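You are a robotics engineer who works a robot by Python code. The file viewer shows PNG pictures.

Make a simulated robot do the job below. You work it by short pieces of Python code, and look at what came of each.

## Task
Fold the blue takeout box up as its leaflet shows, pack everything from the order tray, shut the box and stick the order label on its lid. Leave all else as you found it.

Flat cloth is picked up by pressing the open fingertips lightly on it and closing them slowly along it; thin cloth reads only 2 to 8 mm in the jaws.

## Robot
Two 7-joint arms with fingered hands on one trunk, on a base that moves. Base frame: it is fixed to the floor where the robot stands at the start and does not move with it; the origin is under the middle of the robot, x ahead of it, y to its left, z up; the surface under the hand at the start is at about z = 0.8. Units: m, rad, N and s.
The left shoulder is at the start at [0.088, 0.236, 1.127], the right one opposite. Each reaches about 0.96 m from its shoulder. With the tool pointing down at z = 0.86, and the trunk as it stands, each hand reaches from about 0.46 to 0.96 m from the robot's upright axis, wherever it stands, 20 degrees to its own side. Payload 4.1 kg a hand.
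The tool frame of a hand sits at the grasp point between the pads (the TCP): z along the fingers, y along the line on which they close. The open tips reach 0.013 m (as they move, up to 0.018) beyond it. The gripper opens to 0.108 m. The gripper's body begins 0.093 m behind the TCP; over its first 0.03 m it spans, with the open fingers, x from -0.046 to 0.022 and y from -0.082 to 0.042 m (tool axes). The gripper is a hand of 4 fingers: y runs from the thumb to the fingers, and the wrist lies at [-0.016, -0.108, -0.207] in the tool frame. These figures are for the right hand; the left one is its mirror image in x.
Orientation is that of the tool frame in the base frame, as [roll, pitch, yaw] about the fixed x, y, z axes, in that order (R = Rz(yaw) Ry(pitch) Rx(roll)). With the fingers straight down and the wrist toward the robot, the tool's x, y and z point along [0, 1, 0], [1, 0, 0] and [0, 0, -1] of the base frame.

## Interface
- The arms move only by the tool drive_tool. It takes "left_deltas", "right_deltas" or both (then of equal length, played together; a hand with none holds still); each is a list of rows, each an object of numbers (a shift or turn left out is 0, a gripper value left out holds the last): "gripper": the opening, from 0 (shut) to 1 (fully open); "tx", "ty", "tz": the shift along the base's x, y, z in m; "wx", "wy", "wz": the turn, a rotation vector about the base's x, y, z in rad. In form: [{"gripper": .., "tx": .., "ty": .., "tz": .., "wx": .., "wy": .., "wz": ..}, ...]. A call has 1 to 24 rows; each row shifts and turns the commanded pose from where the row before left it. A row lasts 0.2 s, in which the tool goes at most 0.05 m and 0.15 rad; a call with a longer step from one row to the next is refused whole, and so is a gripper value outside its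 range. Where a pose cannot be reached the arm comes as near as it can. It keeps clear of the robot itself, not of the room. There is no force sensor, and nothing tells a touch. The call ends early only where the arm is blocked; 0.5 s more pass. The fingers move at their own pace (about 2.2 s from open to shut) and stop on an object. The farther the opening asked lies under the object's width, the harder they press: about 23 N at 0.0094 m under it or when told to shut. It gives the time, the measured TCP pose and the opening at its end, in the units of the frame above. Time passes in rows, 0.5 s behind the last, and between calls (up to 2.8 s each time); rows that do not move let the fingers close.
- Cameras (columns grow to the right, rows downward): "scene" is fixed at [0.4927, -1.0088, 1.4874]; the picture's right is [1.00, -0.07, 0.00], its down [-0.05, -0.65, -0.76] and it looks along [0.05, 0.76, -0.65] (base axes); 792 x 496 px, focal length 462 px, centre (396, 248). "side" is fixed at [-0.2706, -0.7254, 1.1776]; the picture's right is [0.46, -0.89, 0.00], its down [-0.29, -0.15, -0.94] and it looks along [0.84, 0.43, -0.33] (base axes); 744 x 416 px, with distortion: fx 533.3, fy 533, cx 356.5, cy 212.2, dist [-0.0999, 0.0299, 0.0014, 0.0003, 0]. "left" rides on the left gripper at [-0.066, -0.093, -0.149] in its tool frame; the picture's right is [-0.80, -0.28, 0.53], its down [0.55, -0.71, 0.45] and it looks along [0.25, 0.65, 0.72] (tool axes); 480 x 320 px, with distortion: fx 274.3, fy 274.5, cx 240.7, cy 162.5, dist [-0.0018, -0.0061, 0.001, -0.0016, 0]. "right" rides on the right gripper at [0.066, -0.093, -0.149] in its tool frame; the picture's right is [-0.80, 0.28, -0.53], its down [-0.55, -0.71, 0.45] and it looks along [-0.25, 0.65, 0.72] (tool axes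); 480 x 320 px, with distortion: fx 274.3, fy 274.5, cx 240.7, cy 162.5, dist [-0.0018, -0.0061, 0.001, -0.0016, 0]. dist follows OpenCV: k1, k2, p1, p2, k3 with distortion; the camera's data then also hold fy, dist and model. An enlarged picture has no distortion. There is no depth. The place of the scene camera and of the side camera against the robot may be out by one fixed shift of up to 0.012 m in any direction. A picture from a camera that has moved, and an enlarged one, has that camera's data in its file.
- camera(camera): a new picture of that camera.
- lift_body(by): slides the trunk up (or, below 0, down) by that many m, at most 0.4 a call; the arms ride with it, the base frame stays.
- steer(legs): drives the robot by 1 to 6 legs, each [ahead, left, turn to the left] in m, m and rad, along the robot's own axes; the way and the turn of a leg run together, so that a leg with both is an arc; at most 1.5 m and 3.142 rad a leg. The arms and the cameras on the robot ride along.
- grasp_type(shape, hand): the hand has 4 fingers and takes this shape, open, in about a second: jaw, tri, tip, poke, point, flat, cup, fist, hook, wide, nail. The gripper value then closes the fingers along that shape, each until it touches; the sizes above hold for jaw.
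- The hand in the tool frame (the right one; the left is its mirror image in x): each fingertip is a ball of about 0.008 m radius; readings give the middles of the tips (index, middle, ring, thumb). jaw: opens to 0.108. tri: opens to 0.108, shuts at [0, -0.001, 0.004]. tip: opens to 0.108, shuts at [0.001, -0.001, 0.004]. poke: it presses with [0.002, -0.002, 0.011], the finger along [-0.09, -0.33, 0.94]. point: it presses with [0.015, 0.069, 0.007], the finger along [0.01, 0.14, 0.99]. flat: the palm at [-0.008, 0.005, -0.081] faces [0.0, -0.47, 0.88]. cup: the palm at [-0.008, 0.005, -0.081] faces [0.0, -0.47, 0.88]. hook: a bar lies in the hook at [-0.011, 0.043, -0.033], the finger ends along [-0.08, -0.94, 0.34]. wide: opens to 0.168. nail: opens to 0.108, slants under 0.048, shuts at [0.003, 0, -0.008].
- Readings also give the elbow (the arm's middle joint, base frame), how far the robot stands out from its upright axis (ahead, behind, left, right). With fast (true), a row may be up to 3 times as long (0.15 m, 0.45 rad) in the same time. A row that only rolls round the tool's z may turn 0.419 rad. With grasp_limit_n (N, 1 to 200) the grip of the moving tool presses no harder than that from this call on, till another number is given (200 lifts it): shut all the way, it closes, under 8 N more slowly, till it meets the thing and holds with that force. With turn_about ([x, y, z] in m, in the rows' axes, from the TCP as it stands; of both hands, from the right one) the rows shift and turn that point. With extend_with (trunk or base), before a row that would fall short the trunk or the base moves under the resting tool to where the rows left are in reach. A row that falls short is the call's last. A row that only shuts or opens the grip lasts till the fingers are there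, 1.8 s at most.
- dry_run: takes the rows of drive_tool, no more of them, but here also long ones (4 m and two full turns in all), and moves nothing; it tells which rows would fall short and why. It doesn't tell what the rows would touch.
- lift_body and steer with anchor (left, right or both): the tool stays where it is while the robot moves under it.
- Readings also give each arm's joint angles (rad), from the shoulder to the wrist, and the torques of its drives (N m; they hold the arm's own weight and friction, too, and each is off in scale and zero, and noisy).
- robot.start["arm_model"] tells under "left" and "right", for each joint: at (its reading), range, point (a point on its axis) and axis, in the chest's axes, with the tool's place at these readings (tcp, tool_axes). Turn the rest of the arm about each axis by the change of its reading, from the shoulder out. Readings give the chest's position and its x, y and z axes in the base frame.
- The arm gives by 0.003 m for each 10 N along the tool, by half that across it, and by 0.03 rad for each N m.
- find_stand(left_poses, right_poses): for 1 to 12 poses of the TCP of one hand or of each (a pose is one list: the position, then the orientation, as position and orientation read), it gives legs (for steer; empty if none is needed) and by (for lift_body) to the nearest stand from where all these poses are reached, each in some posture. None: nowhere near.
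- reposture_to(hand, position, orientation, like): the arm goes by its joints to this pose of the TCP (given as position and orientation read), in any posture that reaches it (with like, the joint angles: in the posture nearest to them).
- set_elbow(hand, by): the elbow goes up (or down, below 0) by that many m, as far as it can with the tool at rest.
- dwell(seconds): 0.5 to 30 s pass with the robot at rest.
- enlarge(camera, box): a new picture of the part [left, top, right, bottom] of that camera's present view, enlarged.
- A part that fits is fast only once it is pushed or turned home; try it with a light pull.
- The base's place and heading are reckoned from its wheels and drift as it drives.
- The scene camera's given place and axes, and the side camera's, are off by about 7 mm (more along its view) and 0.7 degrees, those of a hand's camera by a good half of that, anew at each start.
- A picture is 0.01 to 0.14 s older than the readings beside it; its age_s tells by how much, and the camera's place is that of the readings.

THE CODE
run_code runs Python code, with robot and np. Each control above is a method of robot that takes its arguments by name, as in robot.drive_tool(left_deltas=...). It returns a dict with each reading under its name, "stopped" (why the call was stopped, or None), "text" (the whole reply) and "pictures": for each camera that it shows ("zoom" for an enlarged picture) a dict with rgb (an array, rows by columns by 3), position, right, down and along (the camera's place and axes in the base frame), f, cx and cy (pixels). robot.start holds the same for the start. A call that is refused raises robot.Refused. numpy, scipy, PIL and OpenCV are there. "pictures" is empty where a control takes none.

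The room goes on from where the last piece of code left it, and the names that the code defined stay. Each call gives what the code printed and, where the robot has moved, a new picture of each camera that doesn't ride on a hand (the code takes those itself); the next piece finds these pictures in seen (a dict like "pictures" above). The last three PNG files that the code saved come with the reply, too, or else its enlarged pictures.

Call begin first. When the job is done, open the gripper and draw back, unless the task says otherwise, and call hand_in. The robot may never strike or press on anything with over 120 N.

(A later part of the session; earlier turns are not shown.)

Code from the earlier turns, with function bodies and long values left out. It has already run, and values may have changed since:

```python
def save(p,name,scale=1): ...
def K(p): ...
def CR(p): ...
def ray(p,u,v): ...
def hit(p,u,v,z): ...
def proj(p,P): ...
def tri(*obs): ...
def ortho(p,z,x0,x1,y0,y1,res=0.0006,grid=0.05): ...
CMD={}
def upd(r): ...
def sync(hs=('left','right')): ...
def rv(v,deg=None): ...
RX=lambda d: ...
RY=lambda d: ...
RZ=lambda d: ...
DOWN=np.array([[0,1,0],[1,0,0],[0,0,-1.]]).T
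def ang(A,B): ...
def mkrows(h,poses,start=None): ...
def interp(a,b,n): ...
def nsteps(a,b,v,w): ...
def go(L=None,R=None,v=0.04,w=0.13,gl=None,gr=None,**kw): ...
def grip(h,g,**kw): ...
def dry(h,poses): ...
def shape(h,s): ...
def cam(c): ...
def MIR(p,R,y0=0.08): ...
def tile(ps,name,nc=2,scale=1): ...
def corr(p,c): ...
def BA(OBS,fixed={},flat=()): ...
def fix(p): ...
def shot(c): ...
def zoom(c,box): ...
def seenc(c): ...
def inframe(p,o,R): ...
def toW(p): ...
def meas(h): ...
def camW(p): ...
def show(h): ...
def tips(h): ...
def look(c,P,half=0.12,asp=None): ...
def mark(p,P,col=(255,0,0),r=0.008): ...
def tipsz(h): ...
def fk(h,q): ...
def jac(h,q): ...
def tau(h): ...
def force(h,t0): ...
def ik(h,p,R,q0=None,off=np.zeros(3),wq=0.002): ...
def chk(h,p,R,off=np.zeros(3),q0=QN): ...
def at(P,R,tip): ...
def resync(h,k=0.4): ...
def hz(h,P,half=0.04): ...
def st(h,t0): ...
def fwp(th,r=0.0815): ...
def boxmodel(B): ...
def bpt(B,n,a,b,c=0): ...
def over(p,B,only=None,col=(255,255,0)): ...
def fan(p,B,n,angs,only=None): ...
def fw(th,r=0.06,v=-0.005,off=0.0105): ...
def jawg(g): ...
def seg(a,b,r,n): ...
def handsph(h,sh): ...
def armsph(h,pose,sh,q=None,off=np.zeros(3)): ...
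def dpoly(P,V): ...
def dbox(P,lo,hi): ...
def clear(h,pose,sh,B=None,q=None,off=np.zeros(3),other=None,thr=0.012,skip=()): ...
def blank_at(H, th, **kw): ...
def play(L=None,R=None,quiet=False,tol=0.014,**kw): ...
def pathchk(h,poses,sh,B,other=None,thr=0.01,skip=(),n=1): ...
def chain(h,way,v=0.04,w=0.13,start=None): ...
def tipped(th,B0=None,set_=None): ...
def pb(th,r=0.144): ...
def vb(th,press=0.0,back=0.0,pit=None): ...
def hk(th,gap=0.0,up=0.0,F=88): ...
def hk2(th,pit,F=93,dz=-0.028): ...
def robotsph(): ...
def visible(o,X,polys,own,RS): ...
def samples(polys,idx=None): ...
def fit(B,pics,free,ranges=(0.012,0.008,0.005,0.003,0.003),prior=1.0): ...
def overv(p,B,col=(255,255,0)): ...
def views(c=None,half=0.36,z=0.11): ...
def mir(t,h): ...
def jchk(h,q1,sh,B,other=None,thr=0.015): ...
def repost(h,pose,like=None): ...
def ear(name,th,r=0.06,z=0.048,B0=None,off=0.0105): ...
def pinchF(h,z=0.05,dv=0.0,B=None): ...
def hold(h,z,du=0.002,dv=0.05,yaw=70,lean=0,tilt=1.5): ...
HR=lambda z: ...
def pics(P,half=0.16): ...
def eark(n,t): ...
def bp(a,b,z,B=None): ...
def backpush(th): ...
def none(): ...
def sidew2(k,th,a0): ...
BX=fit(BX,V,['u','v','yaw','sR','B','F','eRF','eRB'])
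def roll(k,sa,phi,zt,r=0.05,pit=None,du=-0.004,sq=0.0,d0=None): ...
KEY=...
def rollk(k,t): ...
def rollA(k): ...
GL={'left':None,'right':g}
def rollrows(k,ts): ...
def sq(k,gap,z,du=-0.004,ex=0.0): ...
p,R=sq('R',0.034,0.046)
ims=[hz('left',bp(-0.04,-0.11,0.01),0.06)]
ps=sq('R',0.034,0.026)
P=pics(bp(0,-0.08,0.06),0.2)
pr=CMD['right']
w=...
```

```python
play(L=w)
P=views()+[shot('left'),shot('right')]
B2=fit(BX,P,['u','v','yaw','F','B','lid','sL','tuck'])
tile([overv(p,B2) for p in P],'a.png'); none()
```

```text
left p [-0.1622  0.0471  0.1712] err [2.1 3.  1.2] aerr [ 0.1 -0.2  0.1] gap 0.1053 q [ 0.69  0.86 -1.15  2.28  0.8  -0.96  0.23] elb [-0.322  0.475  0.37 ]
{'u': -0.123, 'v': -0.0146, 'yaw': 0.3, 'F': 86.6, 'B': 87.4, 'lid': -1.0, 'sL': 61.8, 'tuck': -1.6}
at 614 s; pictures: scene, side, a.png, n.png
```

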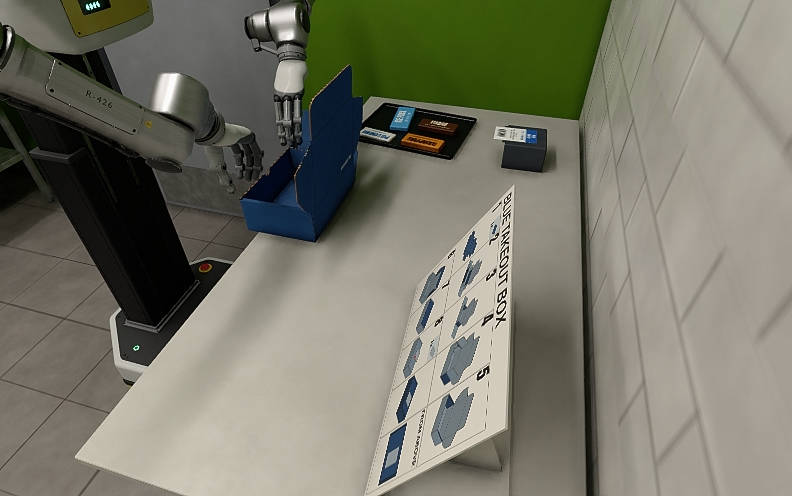

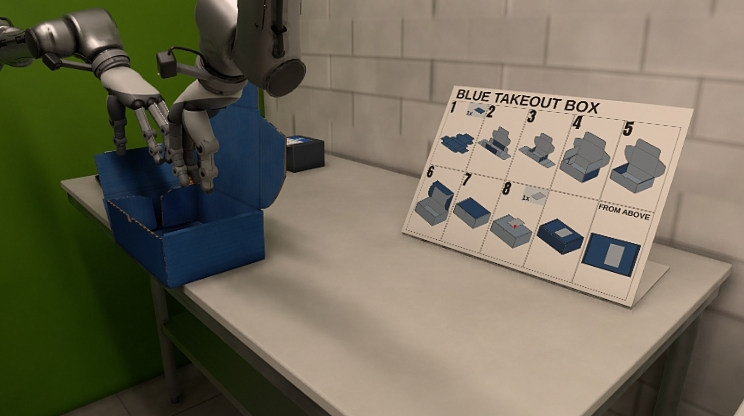

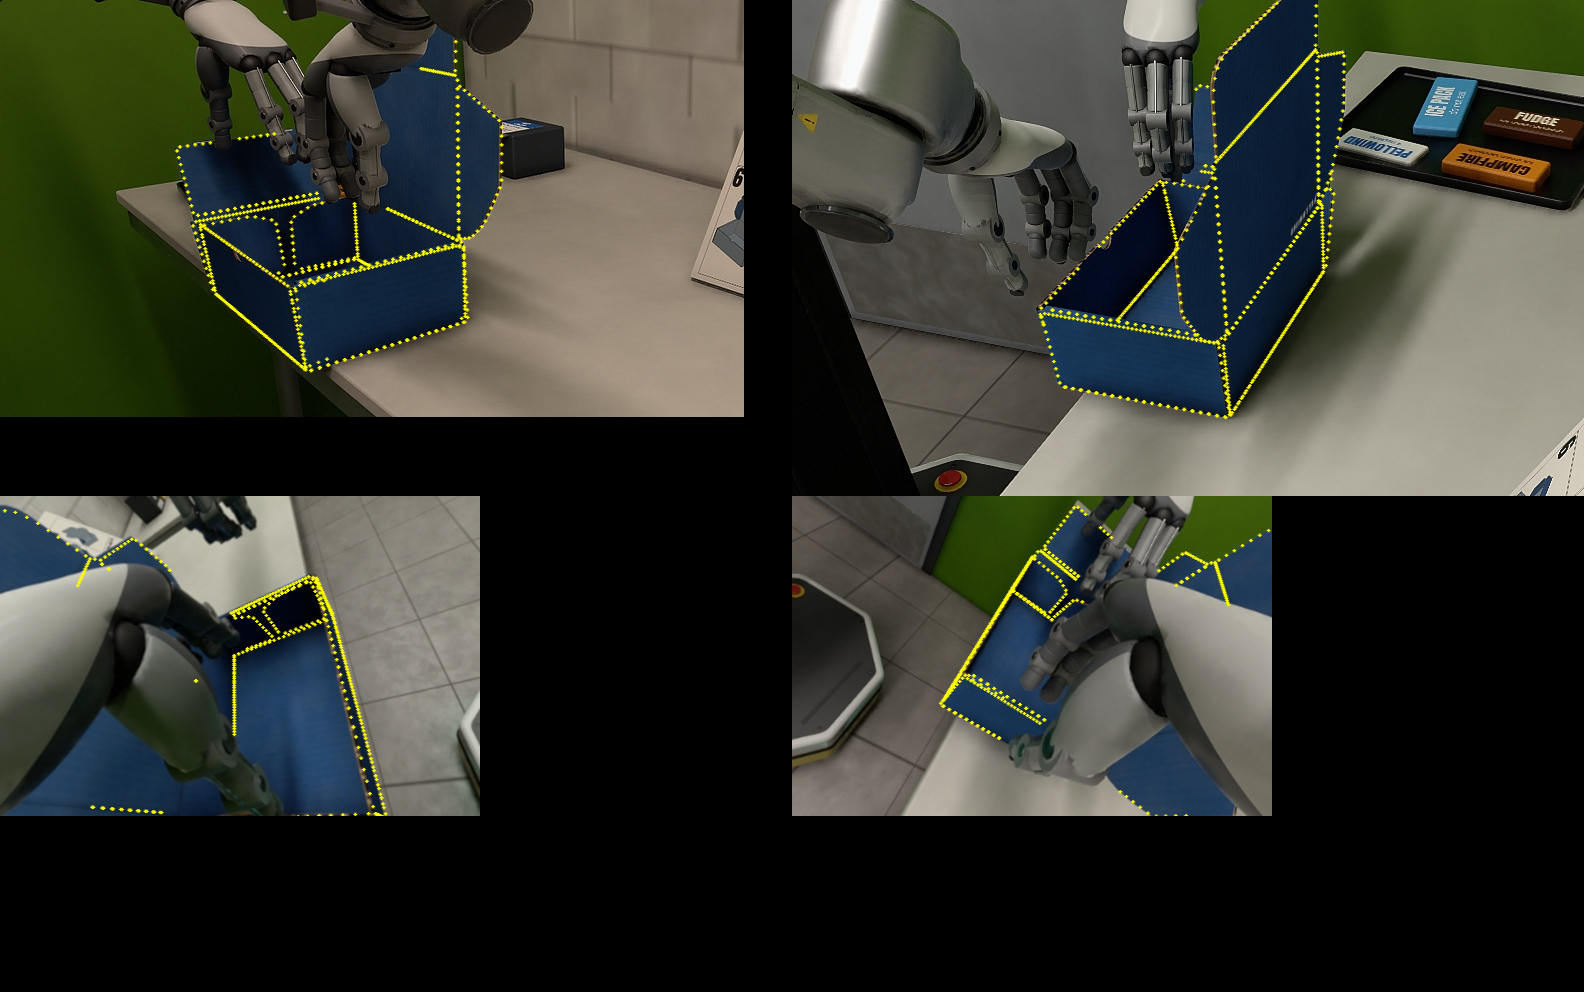

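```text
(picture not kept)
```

```python
BX.update(u=-0.1232,v=-0.0148,yaw=0.4,F=87,B=87.5,lid=-1,sL=61.8,tuck=-1.6)
pl=CMD['left']
w=chain('left',[(np.array([-0.19,0.06,0.22]),pl[1]),(np.array([-0.2,0.2,0.24]),RZ(-72)@RY(-15)@DOWN)])
pathchk('left',w,'jaw',BX)
PL=(np.array([-0.164,0.245,0.19]),RZ(-80)@RY(-42)@DOWN)
q=chk('left',*PL,q0=np.array([0.4,1.0,-1.3,1.5,-0.2,0.7,0.9]))
wA,g=rollA('L')
for ps in wA: 
    q=chk('left',*ps,q0=q); print(ps[0].round(3),clear('left',ps,'jaw',BX,q,thr=0.05,skip=('sL','iL','tL','F','eLF','eLB','base','B','lid','dL')))
for t in (3,4,5,6,7,7.5):
    ps=rollk('L',t)[0]; q=chk('left',*ps[:2],q0=q)
```

```text
2 e 0.000 m 0.05 [ 0.65  1.07 -1.06  2.46  0.91 -0.88  0.22] []
3 e 0.000 m 0.04 [ 0.59  1.21 -1.03  2.48  0.99 -0.72  0.11] []
4 e 0.000 m 0.04 [ 0.56  1.35 -1.02  2.47  1.13 -0.55 -0.04] []
5 e 0.000 m 0.06 [ 0.55  1.49 -1.01  2.45  1.41 -0.4  -0.31] []
left e 0.0000 m 0.81 [ 0.36  1.28 -1.1   1.7  -0.09  0.87  0.85] elb [-0.46  0.58  0.44] wr [-0.19  0.46  0.27]
left e 0.0001 m 0.58 [ 0.5   0.97 -1.27  1.   -0.1   1.43  0.73] elb [-0.39  0.51  0.36] wr [-0.12  0.52  0.15]
[-0.137  0.289  0.093] ['th-table 37', 'th-tray 2']
left e 0.0000 m 0.68 [ 0.49  0.95 -1.26  1.1  -0.11  1.32  0.74] elb [-0.39  0.51  0.35] wr [-0.12  0.48  0.15]
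[-0.137  0.249  0.091] ['th-table 35', 'th-tray 6']
left e 0.0000 m 0.81 [ 0.49  0.96 -1.24  1.23 -0.13  1.2   0.78] elb [-0.39  0.51  0.35] wr [-0.12  0.44  0.16]
[-0.137  0.209  0.105] ['th-table 49', 'th-tray 39']
left e 0.0000 m 0.93 [ 0.5   0.93 -1.23  1.34 -0.15  1.08  0.81] elb [-0.38  0.51  0.35] wr [-0.12  0.39  0.17]
[-0.136  0.164  0.115] []
left e 0.0000 m 1.00 [ 0.5   0.89 -1.24  1.37 -0.16  1.    0.81] elb [-0.38  0.49  0.34] wr [-0.12  0.36  0.17]
[-0.136  0.129  0.112] []
left e 0.0000 m 1.05 [ 0.51  0.83 -1.25  1.35 -0.17  0.96  0.81] elb [-0.37  0.48  0.32] wr [-0.12  0.32  0.15]
[-0.136  0.098  0.099] ['th-table 43']
left e 0.0000 m 1.06 [ 0.59  0.88 -1.33  1.46 -0.27  0.76  0.92] elb [-0.36  0.49  0.35] wr [-0.12  0.3   0.19]
left e 0.0000 m 0.99 [ 0.69  0.91 -1.44  1.52 -0.37  0.6   1.05] elb [-0.33  0.49  0.37] wr [-0.12  0.28  0.22]
left e 0.0000 m 0.90 [ 0.89  0.92 -1.66  1.58 -0.49  0.41  1.27] elb [-0.29  0.48  0.42] wr [-0.12  0.25  0.24]
left e 0.0000 m 0.60 [ 1.14  0.86 -1.96  1.62 -0.56  0.26  1.49] elb [-0.24  0.44  0.47] wr [-0.12  0.21  0.26]
left e 0.0000 m 0.41 [ 1.29  0.78 -2.16  1.62 -0.56  0.18  1.62] elb [-0.2   0.41  0.51] wr [-0.12  0.19  0.26]
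left e 0.0000 m 0.36 [ 1.32  0.76 -2.21  1.61 -0.56  0.17  1.65] elb [-0.2   0.4   0.51] wr [-0.12  0.19  0.26]
at 614 s; pictures: none, as the robot has not moved
```

```python
for ps in wA:
    print([(ps[0]+ps[1]@mir(t,'left')).round(3) for t in jawg(g)[[1,3]]])
print(g)
w=chain('left',[(np.array([-0.15,0.07,0.215]),pl[1])])
pathchk('left',w,'jaw',BX)
play(L=w)
PL=(np.array([-0.164,0.26,0.21]),RZ(-80)@RY(-42)@DOWN)
q=chk('left',*PL,q0=np.array([0.4,1.0,-1.3,1.5,-0.2,0.7,0.9]))
print(jchk('left',q,'jaw',BX,thr=0.03))
```

```text
[array([-0.127,  0.26 ,  0.12 ]), array([-0.134,  0.314,  0.062])]
[array([-0.127,  0.22 ,  0.118]), array([-0.134,  0.274,  0.06 ])]
[array([-0.127,  0.18 ,  0.132]), array([-0.133,  0.234,  0.074])]
[array([-0.126,  0.135,  0.142]), array([-0.133,  0.189,  0.084])]
[array([-0.126,  0.1  ,  0.139]), array([-0.133,  0.154,  0.081])]
[array([-0.126,  0.069,  0.126]), array([-0.133,  0.122,  0.068])]
0.5803036486059626
1 e 0.000 m 0.19 [ 0.76  0.95 -1.09  2.32  0.96 -0.96  0.21] []
left p [-0.1494  0.0707  0.2165] err [0.6 0.7 1.5] aerr [ 0.1 -0.2  0.1] gap 0.1053 q [ 0.76  0.96 -1.09  2.34  0.95 -0.96  0.22] elb [-0.312  0.496  0.408]
left e 0.0000 m 0.79 [ 0.36  1.33 -1.09  1.72 -0.07  0.89  0.87] elb [-0.46  0.59  0.46] wr [-0.19  0.48  0.29]
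0.17 [-0.0954  0.084   0.2219] ['f1-lid 21', 'f2-lid 6', 'f1-tuck 22', 'f2-tuck 7']
0.25 [-0.0729  0.0963  0.2257] ['f0-lid 14', 'f1-lid -3', 'f2-lid -4', 'f0-tuck 15', 'f1-tuck -2', 'f2-tuck -10', 'palm-tuck 21']
0.33 [-0.0561  0.1113  0.2301] ['f0-lid -2', 'f1-lid 0', 'f2-lid 15', 'f0-tuck -3', 'f1-tuck -10', 'f2-tuck -3', 'f1-dL 26', 'f2-dL 26']
0.42 [-0.0459  0.1278  0.2343] ['f0-lid 3', 'f1-lid 13', 'f2-lid 27', 'f0-tuck -10', 'f1-tuck -6', 'f2-tuck 13', 'f0-dL 21', 'f1-dL 22', 'th-dL 27']
0.5 [-0.0427  0.1449  0.2374] ['f0-lid 10', 'f1-lid 19', 'f0-tuck -9', 'f1-tuck 8', 'f2-tuck 26', 'f0-dL 18', 'f1-dL 26', 'th-dL 25']
0.58 [-0.0466  0.1624  0.2386] ['f0-lid 18', 'f1-lid 27', 'f0-tuck 8', 'f1-tuck 18', 'f0-dL 25']
False
at 615 s; pictures: scene, side
```

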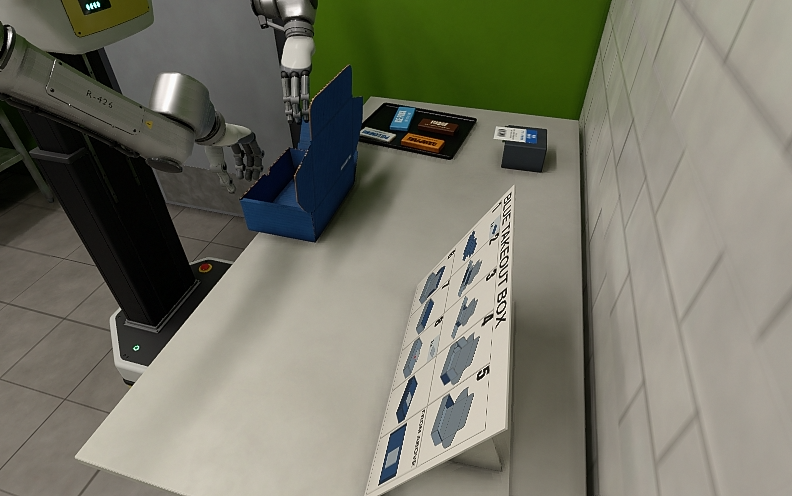

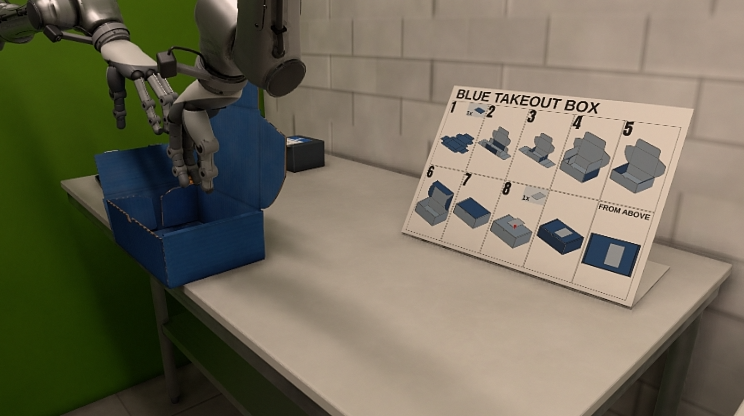

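```python
w=chain('left',[(np.array([-0.14,0.30,0.225]),pl[1])])
pathchk('left',w,'jaw',BX)
play(L=w)
PL=(np.array([-0.164,0.31,0.21]),RZ(-80)@RY(-42)@DOWN)
q=chk('left',*PL,q0=np.array([0.4,1.0,-1.3,1.5,-0.2,0.7,0.9]))
ok=jchk('left',q,'jaw',BX,thr=0.03); print(ok)
if ok: repost('left',PL,q)
tile([shot('left'),shot('right')],'a.png',scale=1.5); none()
```

```text
5 e 0.000 m 0.32 [ 0.64  1.48 -0.94  2.2   1.71 -0.71 -0.57] []
left p [-0.1342  0.3039  0.2238] err [ 5.8  3.9 -1.2] aerr [ 0.  -0.1  0.1] gap 0.1053 q [ 0.66  1.49 -0.96  2.19  1.72 -0.7  -0.58] elb [-0.43   0.593  0.546]
left e 0.0000 m 0.89 [ 0.36  1.37 -1.1   1.62 -0.04  1.03  0.84] elb [-0.47  0.59  0.47] wr [-0.19  0.53  0.29]
True
left p [-0.1655  0.3093  0.2107] err [-1.5 -0.7  0.7] aerr [-0.  -0.2  0.5] gap 0.1053 q [ 0.34  1.38 -1.08  1.64 -0.04  1.02  0.83] elb [-0.474  0.592  0.471]
at 619 s; pictures: scene, side, a.png, n.png
```

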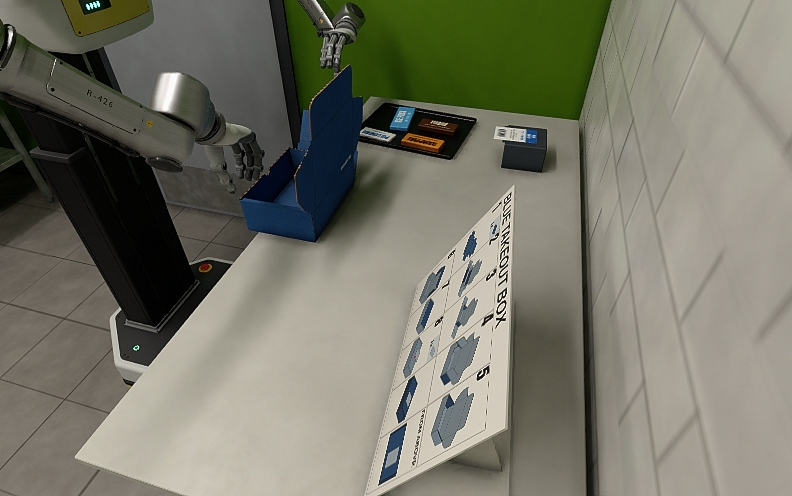

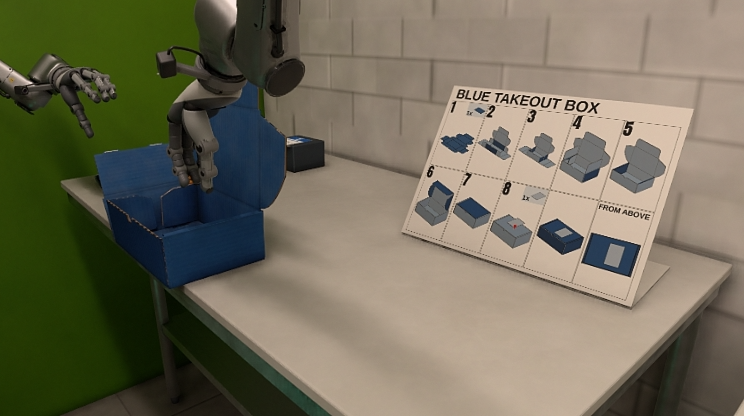

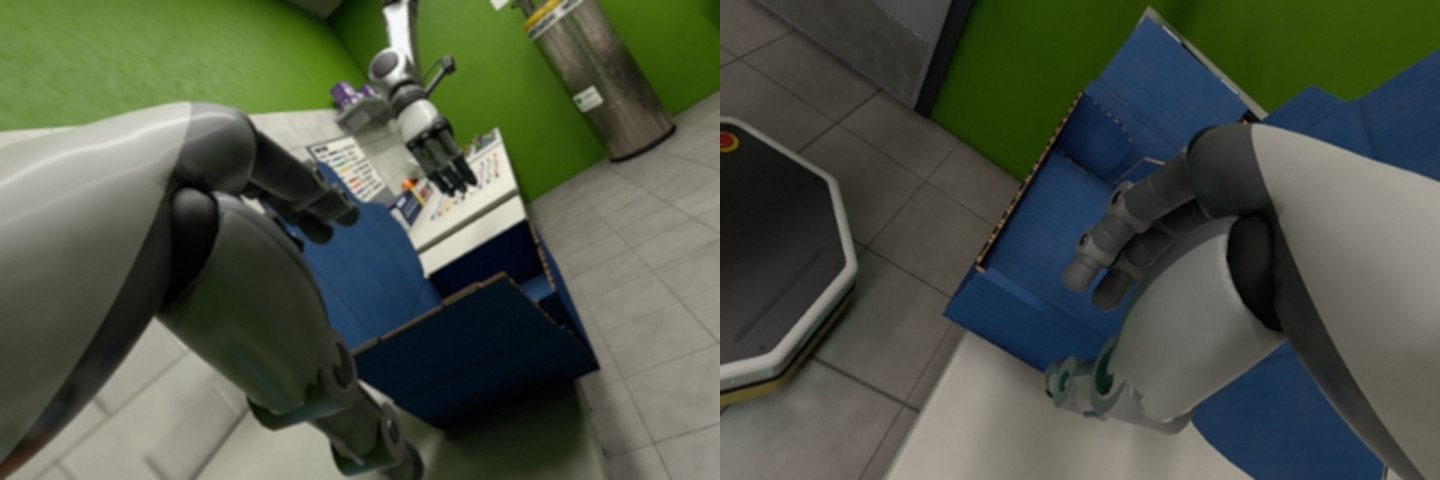

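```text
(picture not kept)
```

```python
PR=(np.array([-0.16,-0.085,0.16]),RZ(68)@DOWN)
q=chk('right',*PR,q0=np.array([0.6,0.9,-1.2,2.1,0.83,-0.9,0.2]))
ok=jchk('right',q,'jaw',BX,thr=0.02); print(ok)
for z in (0.13,0.005): chk('right',*hold('right',z,0.008,0.043,72),q0=q)
```

```text
right e 0.0000 m 0.24 [ 0.65  0.89 -1.14  2.28  0.76 -0.97  0.29] elb [-0.32 -0.5   0.37] wr [-0.19 -0.19  0.37]
0.42 [-0.0961 -0.063   0.2149] ['f2-lid 19']
0.5 [-0.0888 -0.0586  0.2137] ['f2-lid 8', 'f2-tuck 10']
0.58 [-0.0863 -0.0586  0.2086] ['f1-lid 17', 'f2-lid 3', 'f2-tuck 6']
0.67 [-0.0895 -0.0615  0.2004] ['f1-lid 17', 'f2-lid 3', 'f2-tuck 9']
0.75 [-0.0987 -0.0664  0.1901] ['f2-lid 9', 'f2-tuck 19']
False
right e 0.0000 m 0.44 [ 0.72  0.8  -1.18  2.07  0.88 -0.86  0.11] elb [-0.29 -0.47  0.36] wr [-0.13 -0.17  0.33]
right e 0.0000 m 0.73 [ 0.61  0.68 -1.28  1.78  0.81 -0.66 -0.02] elb [-0.32 -0.44  0.31] wr [-0.13 -0.17  0.21]
at 619 s; pictures: none, as the robot has not moved
```

```python
pr=CMD['right']
w=chain('right',[(np.array([-0.185,-0.25,0.15]),pr[1])]); pathchk('right',w,'jaw',BX); play(R=w)
PR=(np.array([-0.175,-0.16,0.15]),RZ(68)@DOWN)
q=chk('right',*PR,q0=np.array([0.6,0.9,-1.2,2.1,0.83,-0.9,0.2]))
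ok=jchk('right',q,'jaw',BX,thr=0.02); print(ok)
if ok:
    repost('right',PR,q)
    w=chain('right',[hold('right',0.14,-0.01,0.05,72),hold('right',0.12,0.008,0.043,72),hold('right',0.03,0.008,0.043,72)],v=0.025)
    pathchk('right',w,'jaw',BX,skip=('eRF','eRB'))
```

```text
1 e 0.000 m 0.54 [ 1.23  1.31 -2.02  1.91 -0.68  0.38  1.48] []
right p [-0.1841 -0.2488  0.1477] err [ 0.9  1.2 -2.3] aerr [-0.  -0.  -0.1] gap 0.0335 q [ 1.23  1.3  -2.02  1.91 -0.69  0.37  1.49] elb [-0.316 -0.562  0.573]
right e 0.0000 m 0.19 [ 0.56  1.09 -1.12  2.32  0.83 -0.82  0.18] elb [-0.37 -0.56  0.41] wr [-0.2  -0.27  0.36]
0.5 [-0.0975 -0.1446  0.191 ] ['f2-lid 15']
0.58 [-0.0959 -0.145   0.1874] ['f2-lid 11']
0.67 [-0.1002 -0.1474  0.181 ] ['f2-lid 12']
False
at 620 s; pictures: scene, side
```

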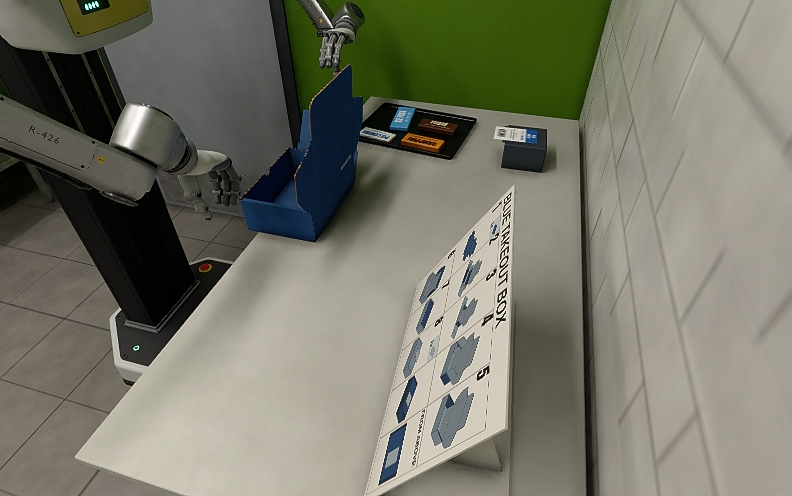

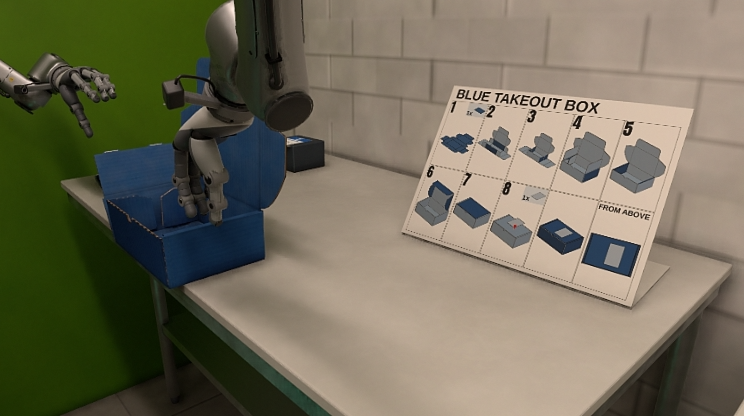

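```python
w=chain('right',[(np.array([-0.185,-0.33,0.15]),pr[1])]); pathchk('right',w,'jaw',BX); play(R=w)
PR=(np.array([-0.18,-0.29,0.15]),RZ(68)@DOWN)
q=chk('right',*PR,q0=np.array([0.6,0.9,-1.2,2.1,0.83,-0.9,0.2]))
ok=jchk('right',q,'jaw',BX,thr=0.025); print(ok)
if ok:
    repost('right',PR,q)
    w=chain('right',[hold('right',0.14,-0.03,0.15,72),hold('right',0.135,-0.01,0.05,72),hold('right',0.12,0.008,0.043,72),hold('right',0.03,0.008,0.043,72)],v=0.03)
    pathchk('right',w,'jaw',BX,skip=('eRF','eRB'))
```

```text
1 e 0.000 m 0.62 [ 1.13  1.44 -1.94  1.82 -0.59  0.54  1.27] []
right p [-0.1856 -0.3263  0.1452] err [-0.6  3.7 -4.8] aerr [-0.1 -0.  -0. ] gap 0.0335 q [ 1.11  1.44 -1.93  1.83 -0.61  0.52  1.29] elb [-0.365 -0.594  0.576]
right e 0.0000 m 0.23 [ 0.55  1.43 -1.15  2.28  1.19 -0.53 -0.19] elb [-0.43 -0.61  0.51] wr [-0.21 -0.4   0.36]
0.42 [-0.0881 -0.2744  0.1939] ['f2-dR 19']
0.5 [-0.0818 -0.2787  0.1931] ['f1-dR 22', 'f2-dR 21']
False
at 622 s; pictures: scene, side
```

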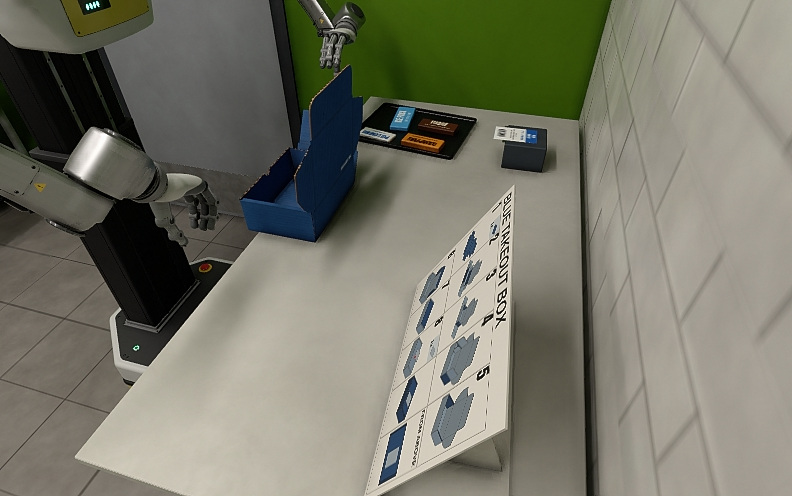

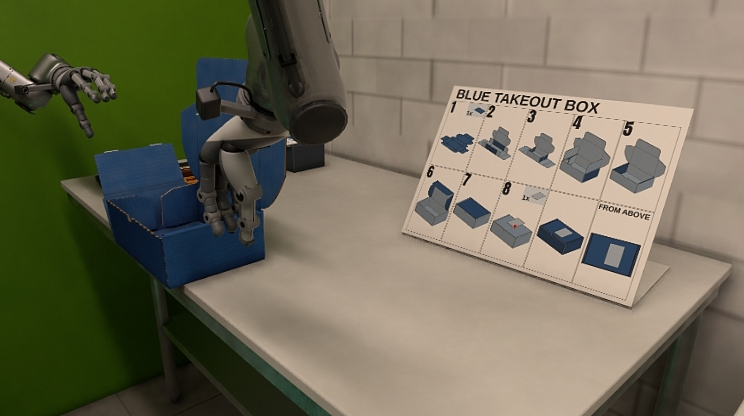

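```python
repost('right',PR,q)
grip('right',1.0)
w=chain('right',[hold('right',0.14,-0.03,0.15,72),hold('right',0.135,-0.01,0.05,72),hold('right',0.12,0.008,0.043,72),hold('right',0.03,0.008,0.043,72)],v=0.03)
pathchk('right',w,'jaw',BX,skip=('eRF','eRB'))
```

```text
right p [-0.1798 -0.2911  0.1502] err [ 0.2 -1.1  0.2] aerr [-0.   0.1 -0.2] gap 0.0335 q [ 0.52  1.43 -1.13  2.29  1.18 -0.53 -0.19] elb [-0.431 -0.616  0.508]
right p [-0.1797 -0.291   0.1505] err [ 0.3 -1.   0.5] aerr [-0.   0.1 -0.2] gap 0.104 q [ 0.52  1.43 -1.13  2.29  1.18 -0.53 -0.19] elb [-0.431 -0.616  0.508]
10 e 0.000 m 0.53 [ 0.67  0.76 -1.21  1.98  0.84 -0.8   0.06] ['th-tR 6', 'th-iR 6']
11 e 0.000 m 0.60 [ 0.64  0.73 -1.23  1.91  0.83 -0.75  0.03] ['th-sR 9', 'th-tR 4', 'th-iR 3']
12 e 0.000 m 0.67 [ 0.62  0.7  -1.25  1.84  0.82 -0.7  -0.01] ['th-sR 9', 'th-tR 4', 'th-iR 3']
at 630 s; pictures: scene, side
```

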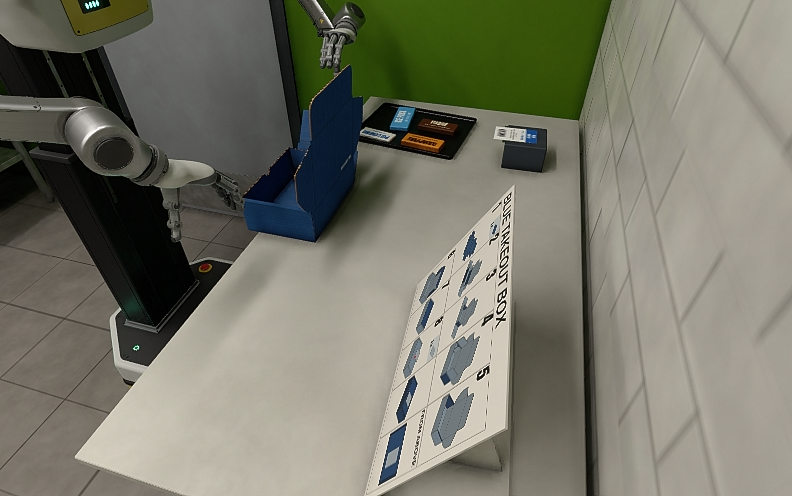

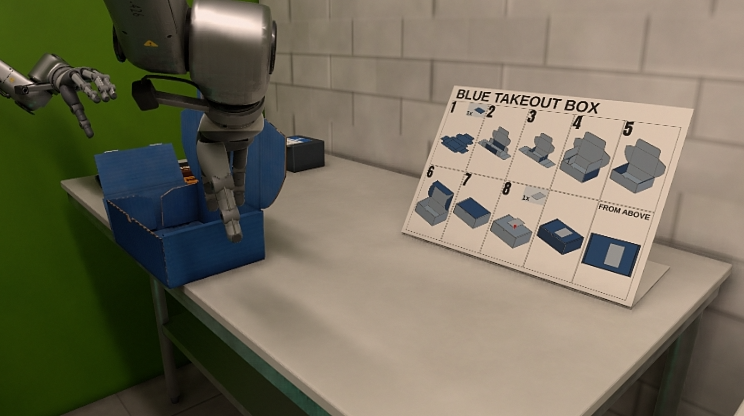

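```python
HR=lambda z:hold('right',z,0.008,0.039,72)
for t in (3,3.5,4,4.5,5,6):
    ps,Bt,pit=rollk('L',t)
    print(t,clear('right',HR(0.016),'jaw',Bt,thr=0.02,skip=('base','table','eRF','eRB','sR','tR','iR')))
w=chain('right',[hold('right',0.14,-0.03,0.15,72),hold('right',0.135,-0.01,0.05,72),HR(0.12),HR(0.03)],v=0.025)
play(R=w); t0R=tau('right'); 
go(R=HR(0.021),v=0.005); t0R=tau('right'); st('right',t0R)
go(R=HR(0.005),v=0.004); st('right',t0R); print(tipsz('right'))
tile(pics(bp(0,0.03,0.08),0.22),'a.png'); none()
```

```text
3 []
3.5 []
4 []
4.5 ['f0-iL 13', 'f1-iL 16']
5 ['f0-iL 13', 'f1-iL 16']
6 []
right p [-0.1161 -0.0536  0.0289] err [-1.2  0.2 -1.1] aerr [-0.1  0.1 -0.2] gap 0.1041 q [ 0.61  0.69 -1.23  1.85  0.78 -0.73  0.01] elb [-0.317 -0.445  0.313]
right p [-0.115  -0.054   0.0199] err [-0.  -0.3 -1.1] aerr [-0.1 -0.  -0.2] gap 0.1041 q [ 0.6   0.68 -1.24  1.83  0.78 -0.71 -0.  ] elb [-0.322 -0.446  0.314]
err [-0.  -0.3 -1.1] idx [-0.1039  0.0064  0.0186] th [-0.1264 -0.1137  0.0165] F [0. 0. 0.]
right p [-0.1148 -0.0507  0.0146] err [0.1 3.  9.6] aerr [ 0.5 -0.5 -0.1] gap 0.1044 q [ 0.59  0.67 -1.24  1.8   0.78 -0.68 -0.02] elb [-0.321 -0.441  0.308]
err [0.1 3.  9.6] idx [-0.1038  0.0096  0.014 ] th [-0.1266 -0.1135  0.011 ] F [ -0.3   1.5 -21.1]
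jaw 0.1044 [[0.0079, 0.0608, 0.0028], [-0.0103, 0.0605, 0.004], [-0.027, 0.0625, -0.0002], [-0.0079, -0.0635, 0.0013]]
None
at 636 s; pictures: scene, side, a.png, n.png
```

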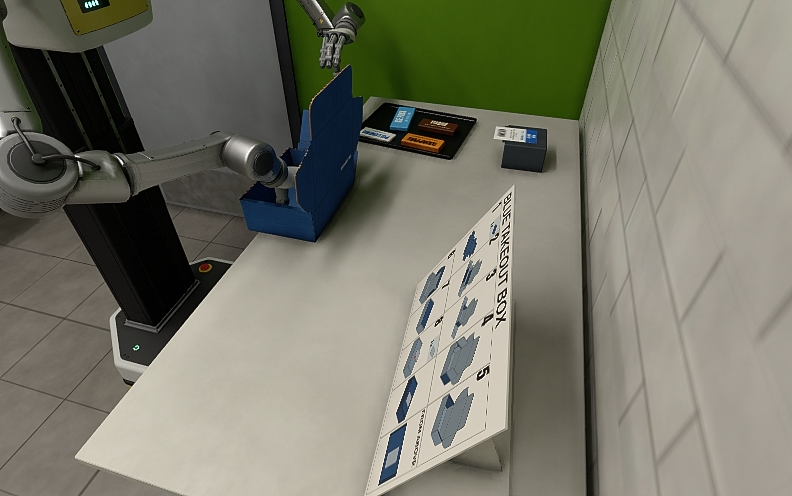

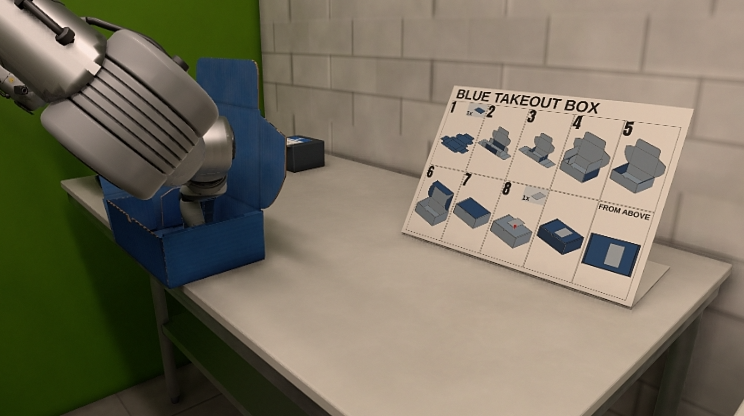

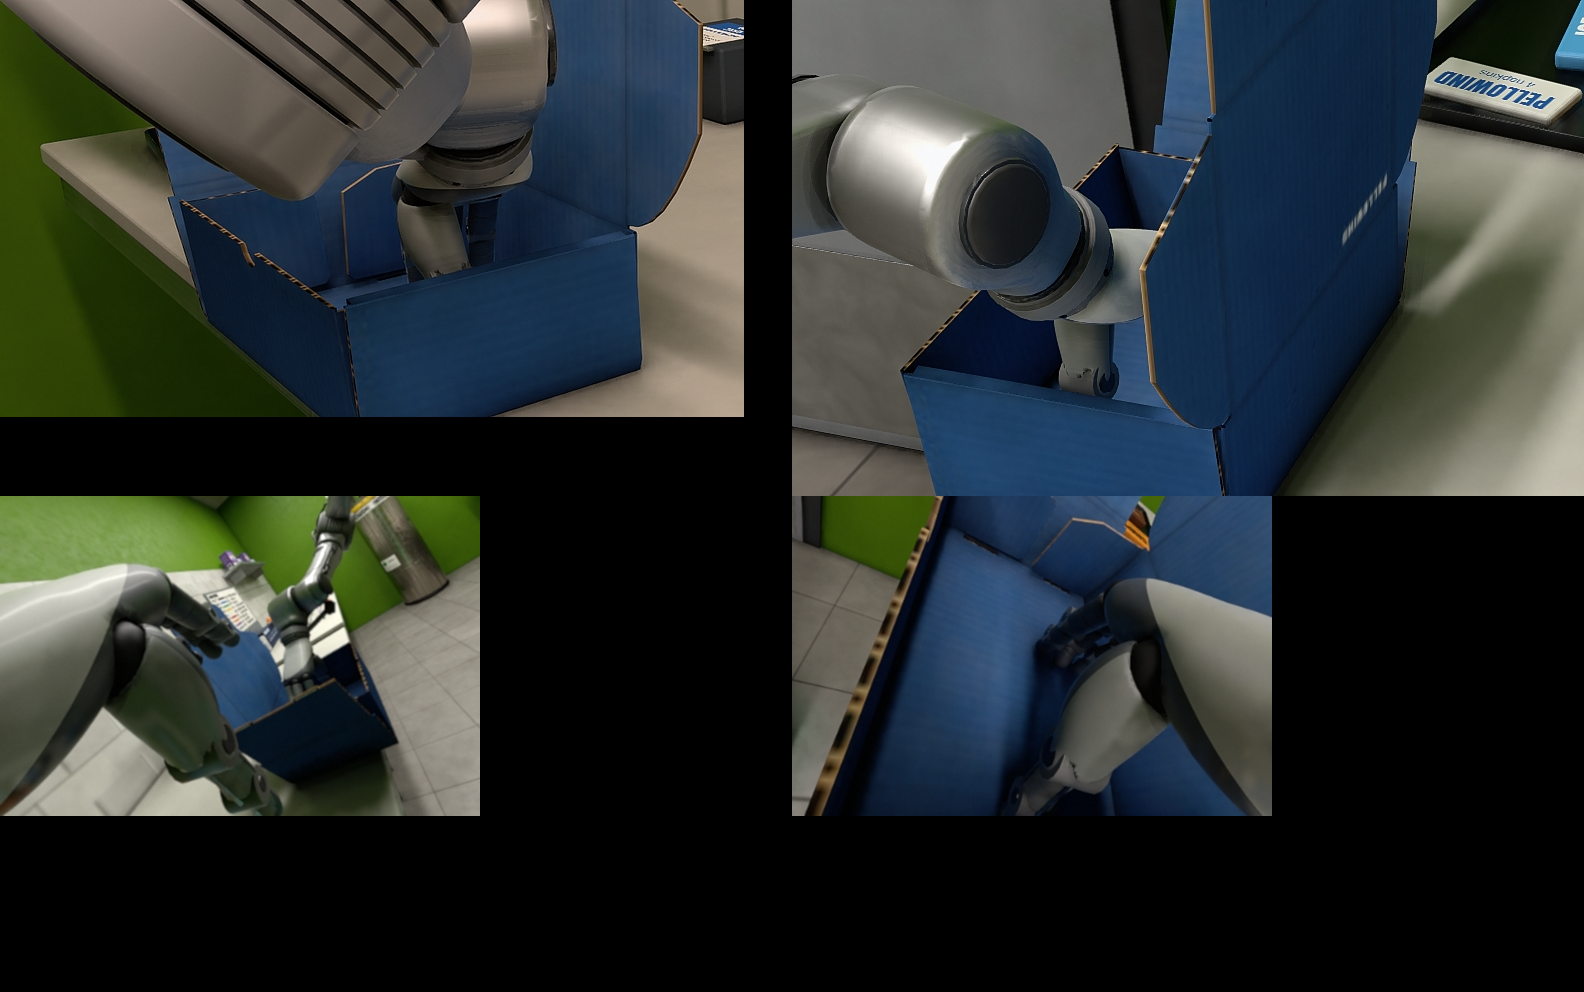

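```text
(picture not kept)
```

```python
wA,g=rollA('L'); GL['left']=g
grip('left',g)
w=chain('left',[(wA[0][0]+np.array([0,-0.015,0.04]),wA[0][1]),(wA[0][0]+np.array([0,-0.02,0.003]),wA[0][1])],v=0.03)
pathchk('left',w,'jaw',BX,thr=0.015)
play(L=w); t0L=tau('left')
play(L=chain('left',wA[1:3],v=0.008)); st('left',t0L)
tile(pics(bp(0,0.1,0.1),0.16),'a.png'); none()
```

```text
left p [-0.1644  0.3097  0.209 ] err [-0.4 -0.3 -1. ] aerr [-0.1 -0.2  0.3] gap 0.0636 q [ 0.35  1.36 -1.09  1.62 -0.04  1.02  0.83] elb [-0.467  0.59   0.471]
4 e 0.000 m 0.63 [ 0.5   0.96 -1.26  1.05 -0.11  1.38  0.74] ['th-tray 5']
left p [-0.1379  0.2718  0.0967] err [-0.6  2.4  0.8] aerr [-0.4 -0.  -0.2] gap 0.0636 q [ 0.48  0.97 -1.24  1.06 -0.12  1.38  0.75] elb [-0.392  0.513  0.355]
left p [-0.1369  0.2093  0.1056] err [-0.1 -0.1  0.7] aerr [-0.   0.1 -0.3] gap 0.0633 q [ 0.48  0.95 -1.22  1.23 -0.15  1.2   0.79] elb [-0.39   0.512  0.353]
err [-0.1 -0.1  0.7] idx [-0.1461  0.1796  0.1318] th [-0.1326  0.2328  0.0743] F [ 0.6 -3.6 -0.4]
at 643 s; pictures: scene, side, a.png, n.png
```

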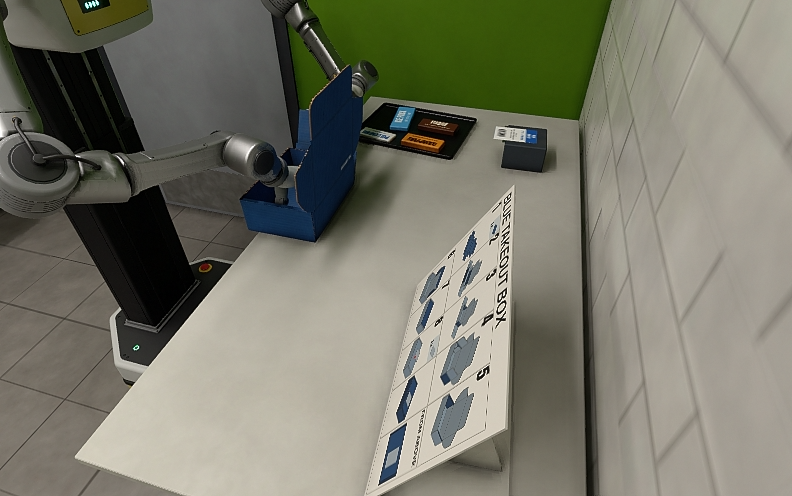

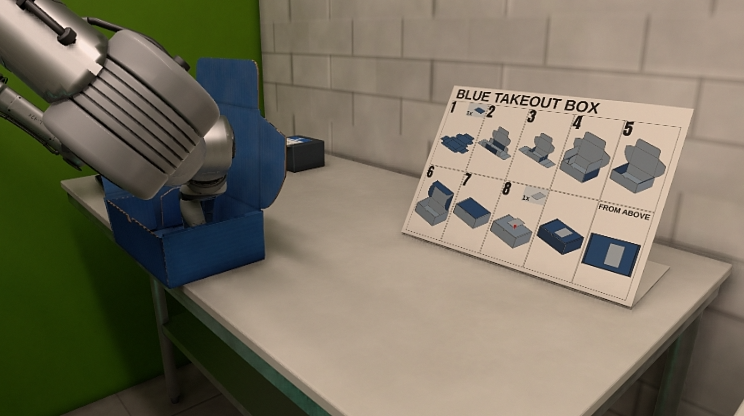

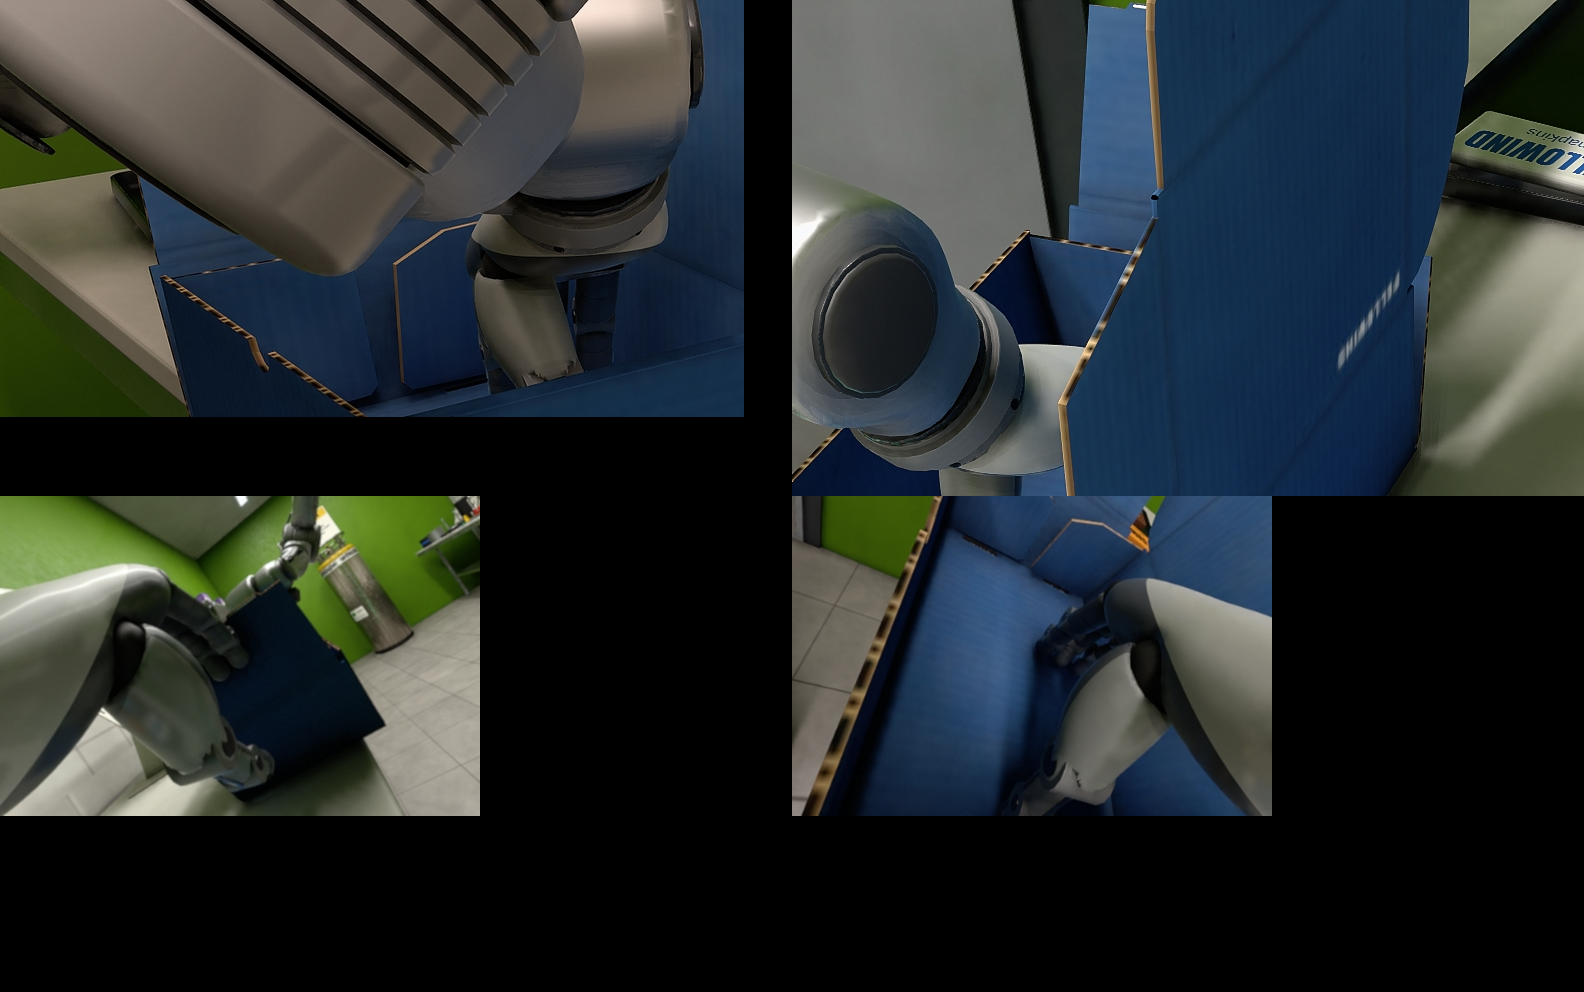

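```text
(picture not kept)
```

```python
play(L=chain('left',wA[3:4],v=0.007)); st('left',t0L)
P1=pics(bp(0,0.1,0.1),0.16)
tile(P1,'a.png'); none()
```

```text
left p [-0.1368  0.1647  0.1129] err [-0.4  0.3 -2. ] aerr [-0.   0.1 -0.2] gap 0.0633 q [ 0.48  0.92 -1.21  1.33 -0.17  1.08  0.82] elb [-0.389  0.505  0.344]
err [-0.4  0.3 -2. ] idx [-0.146   0.1349  0.1391] th [-0.1326  0.1882  0.0816] F [ 0.6 -5.9 -0.7]
at 647 s; pictures: scene, side, a.png, n.png
```

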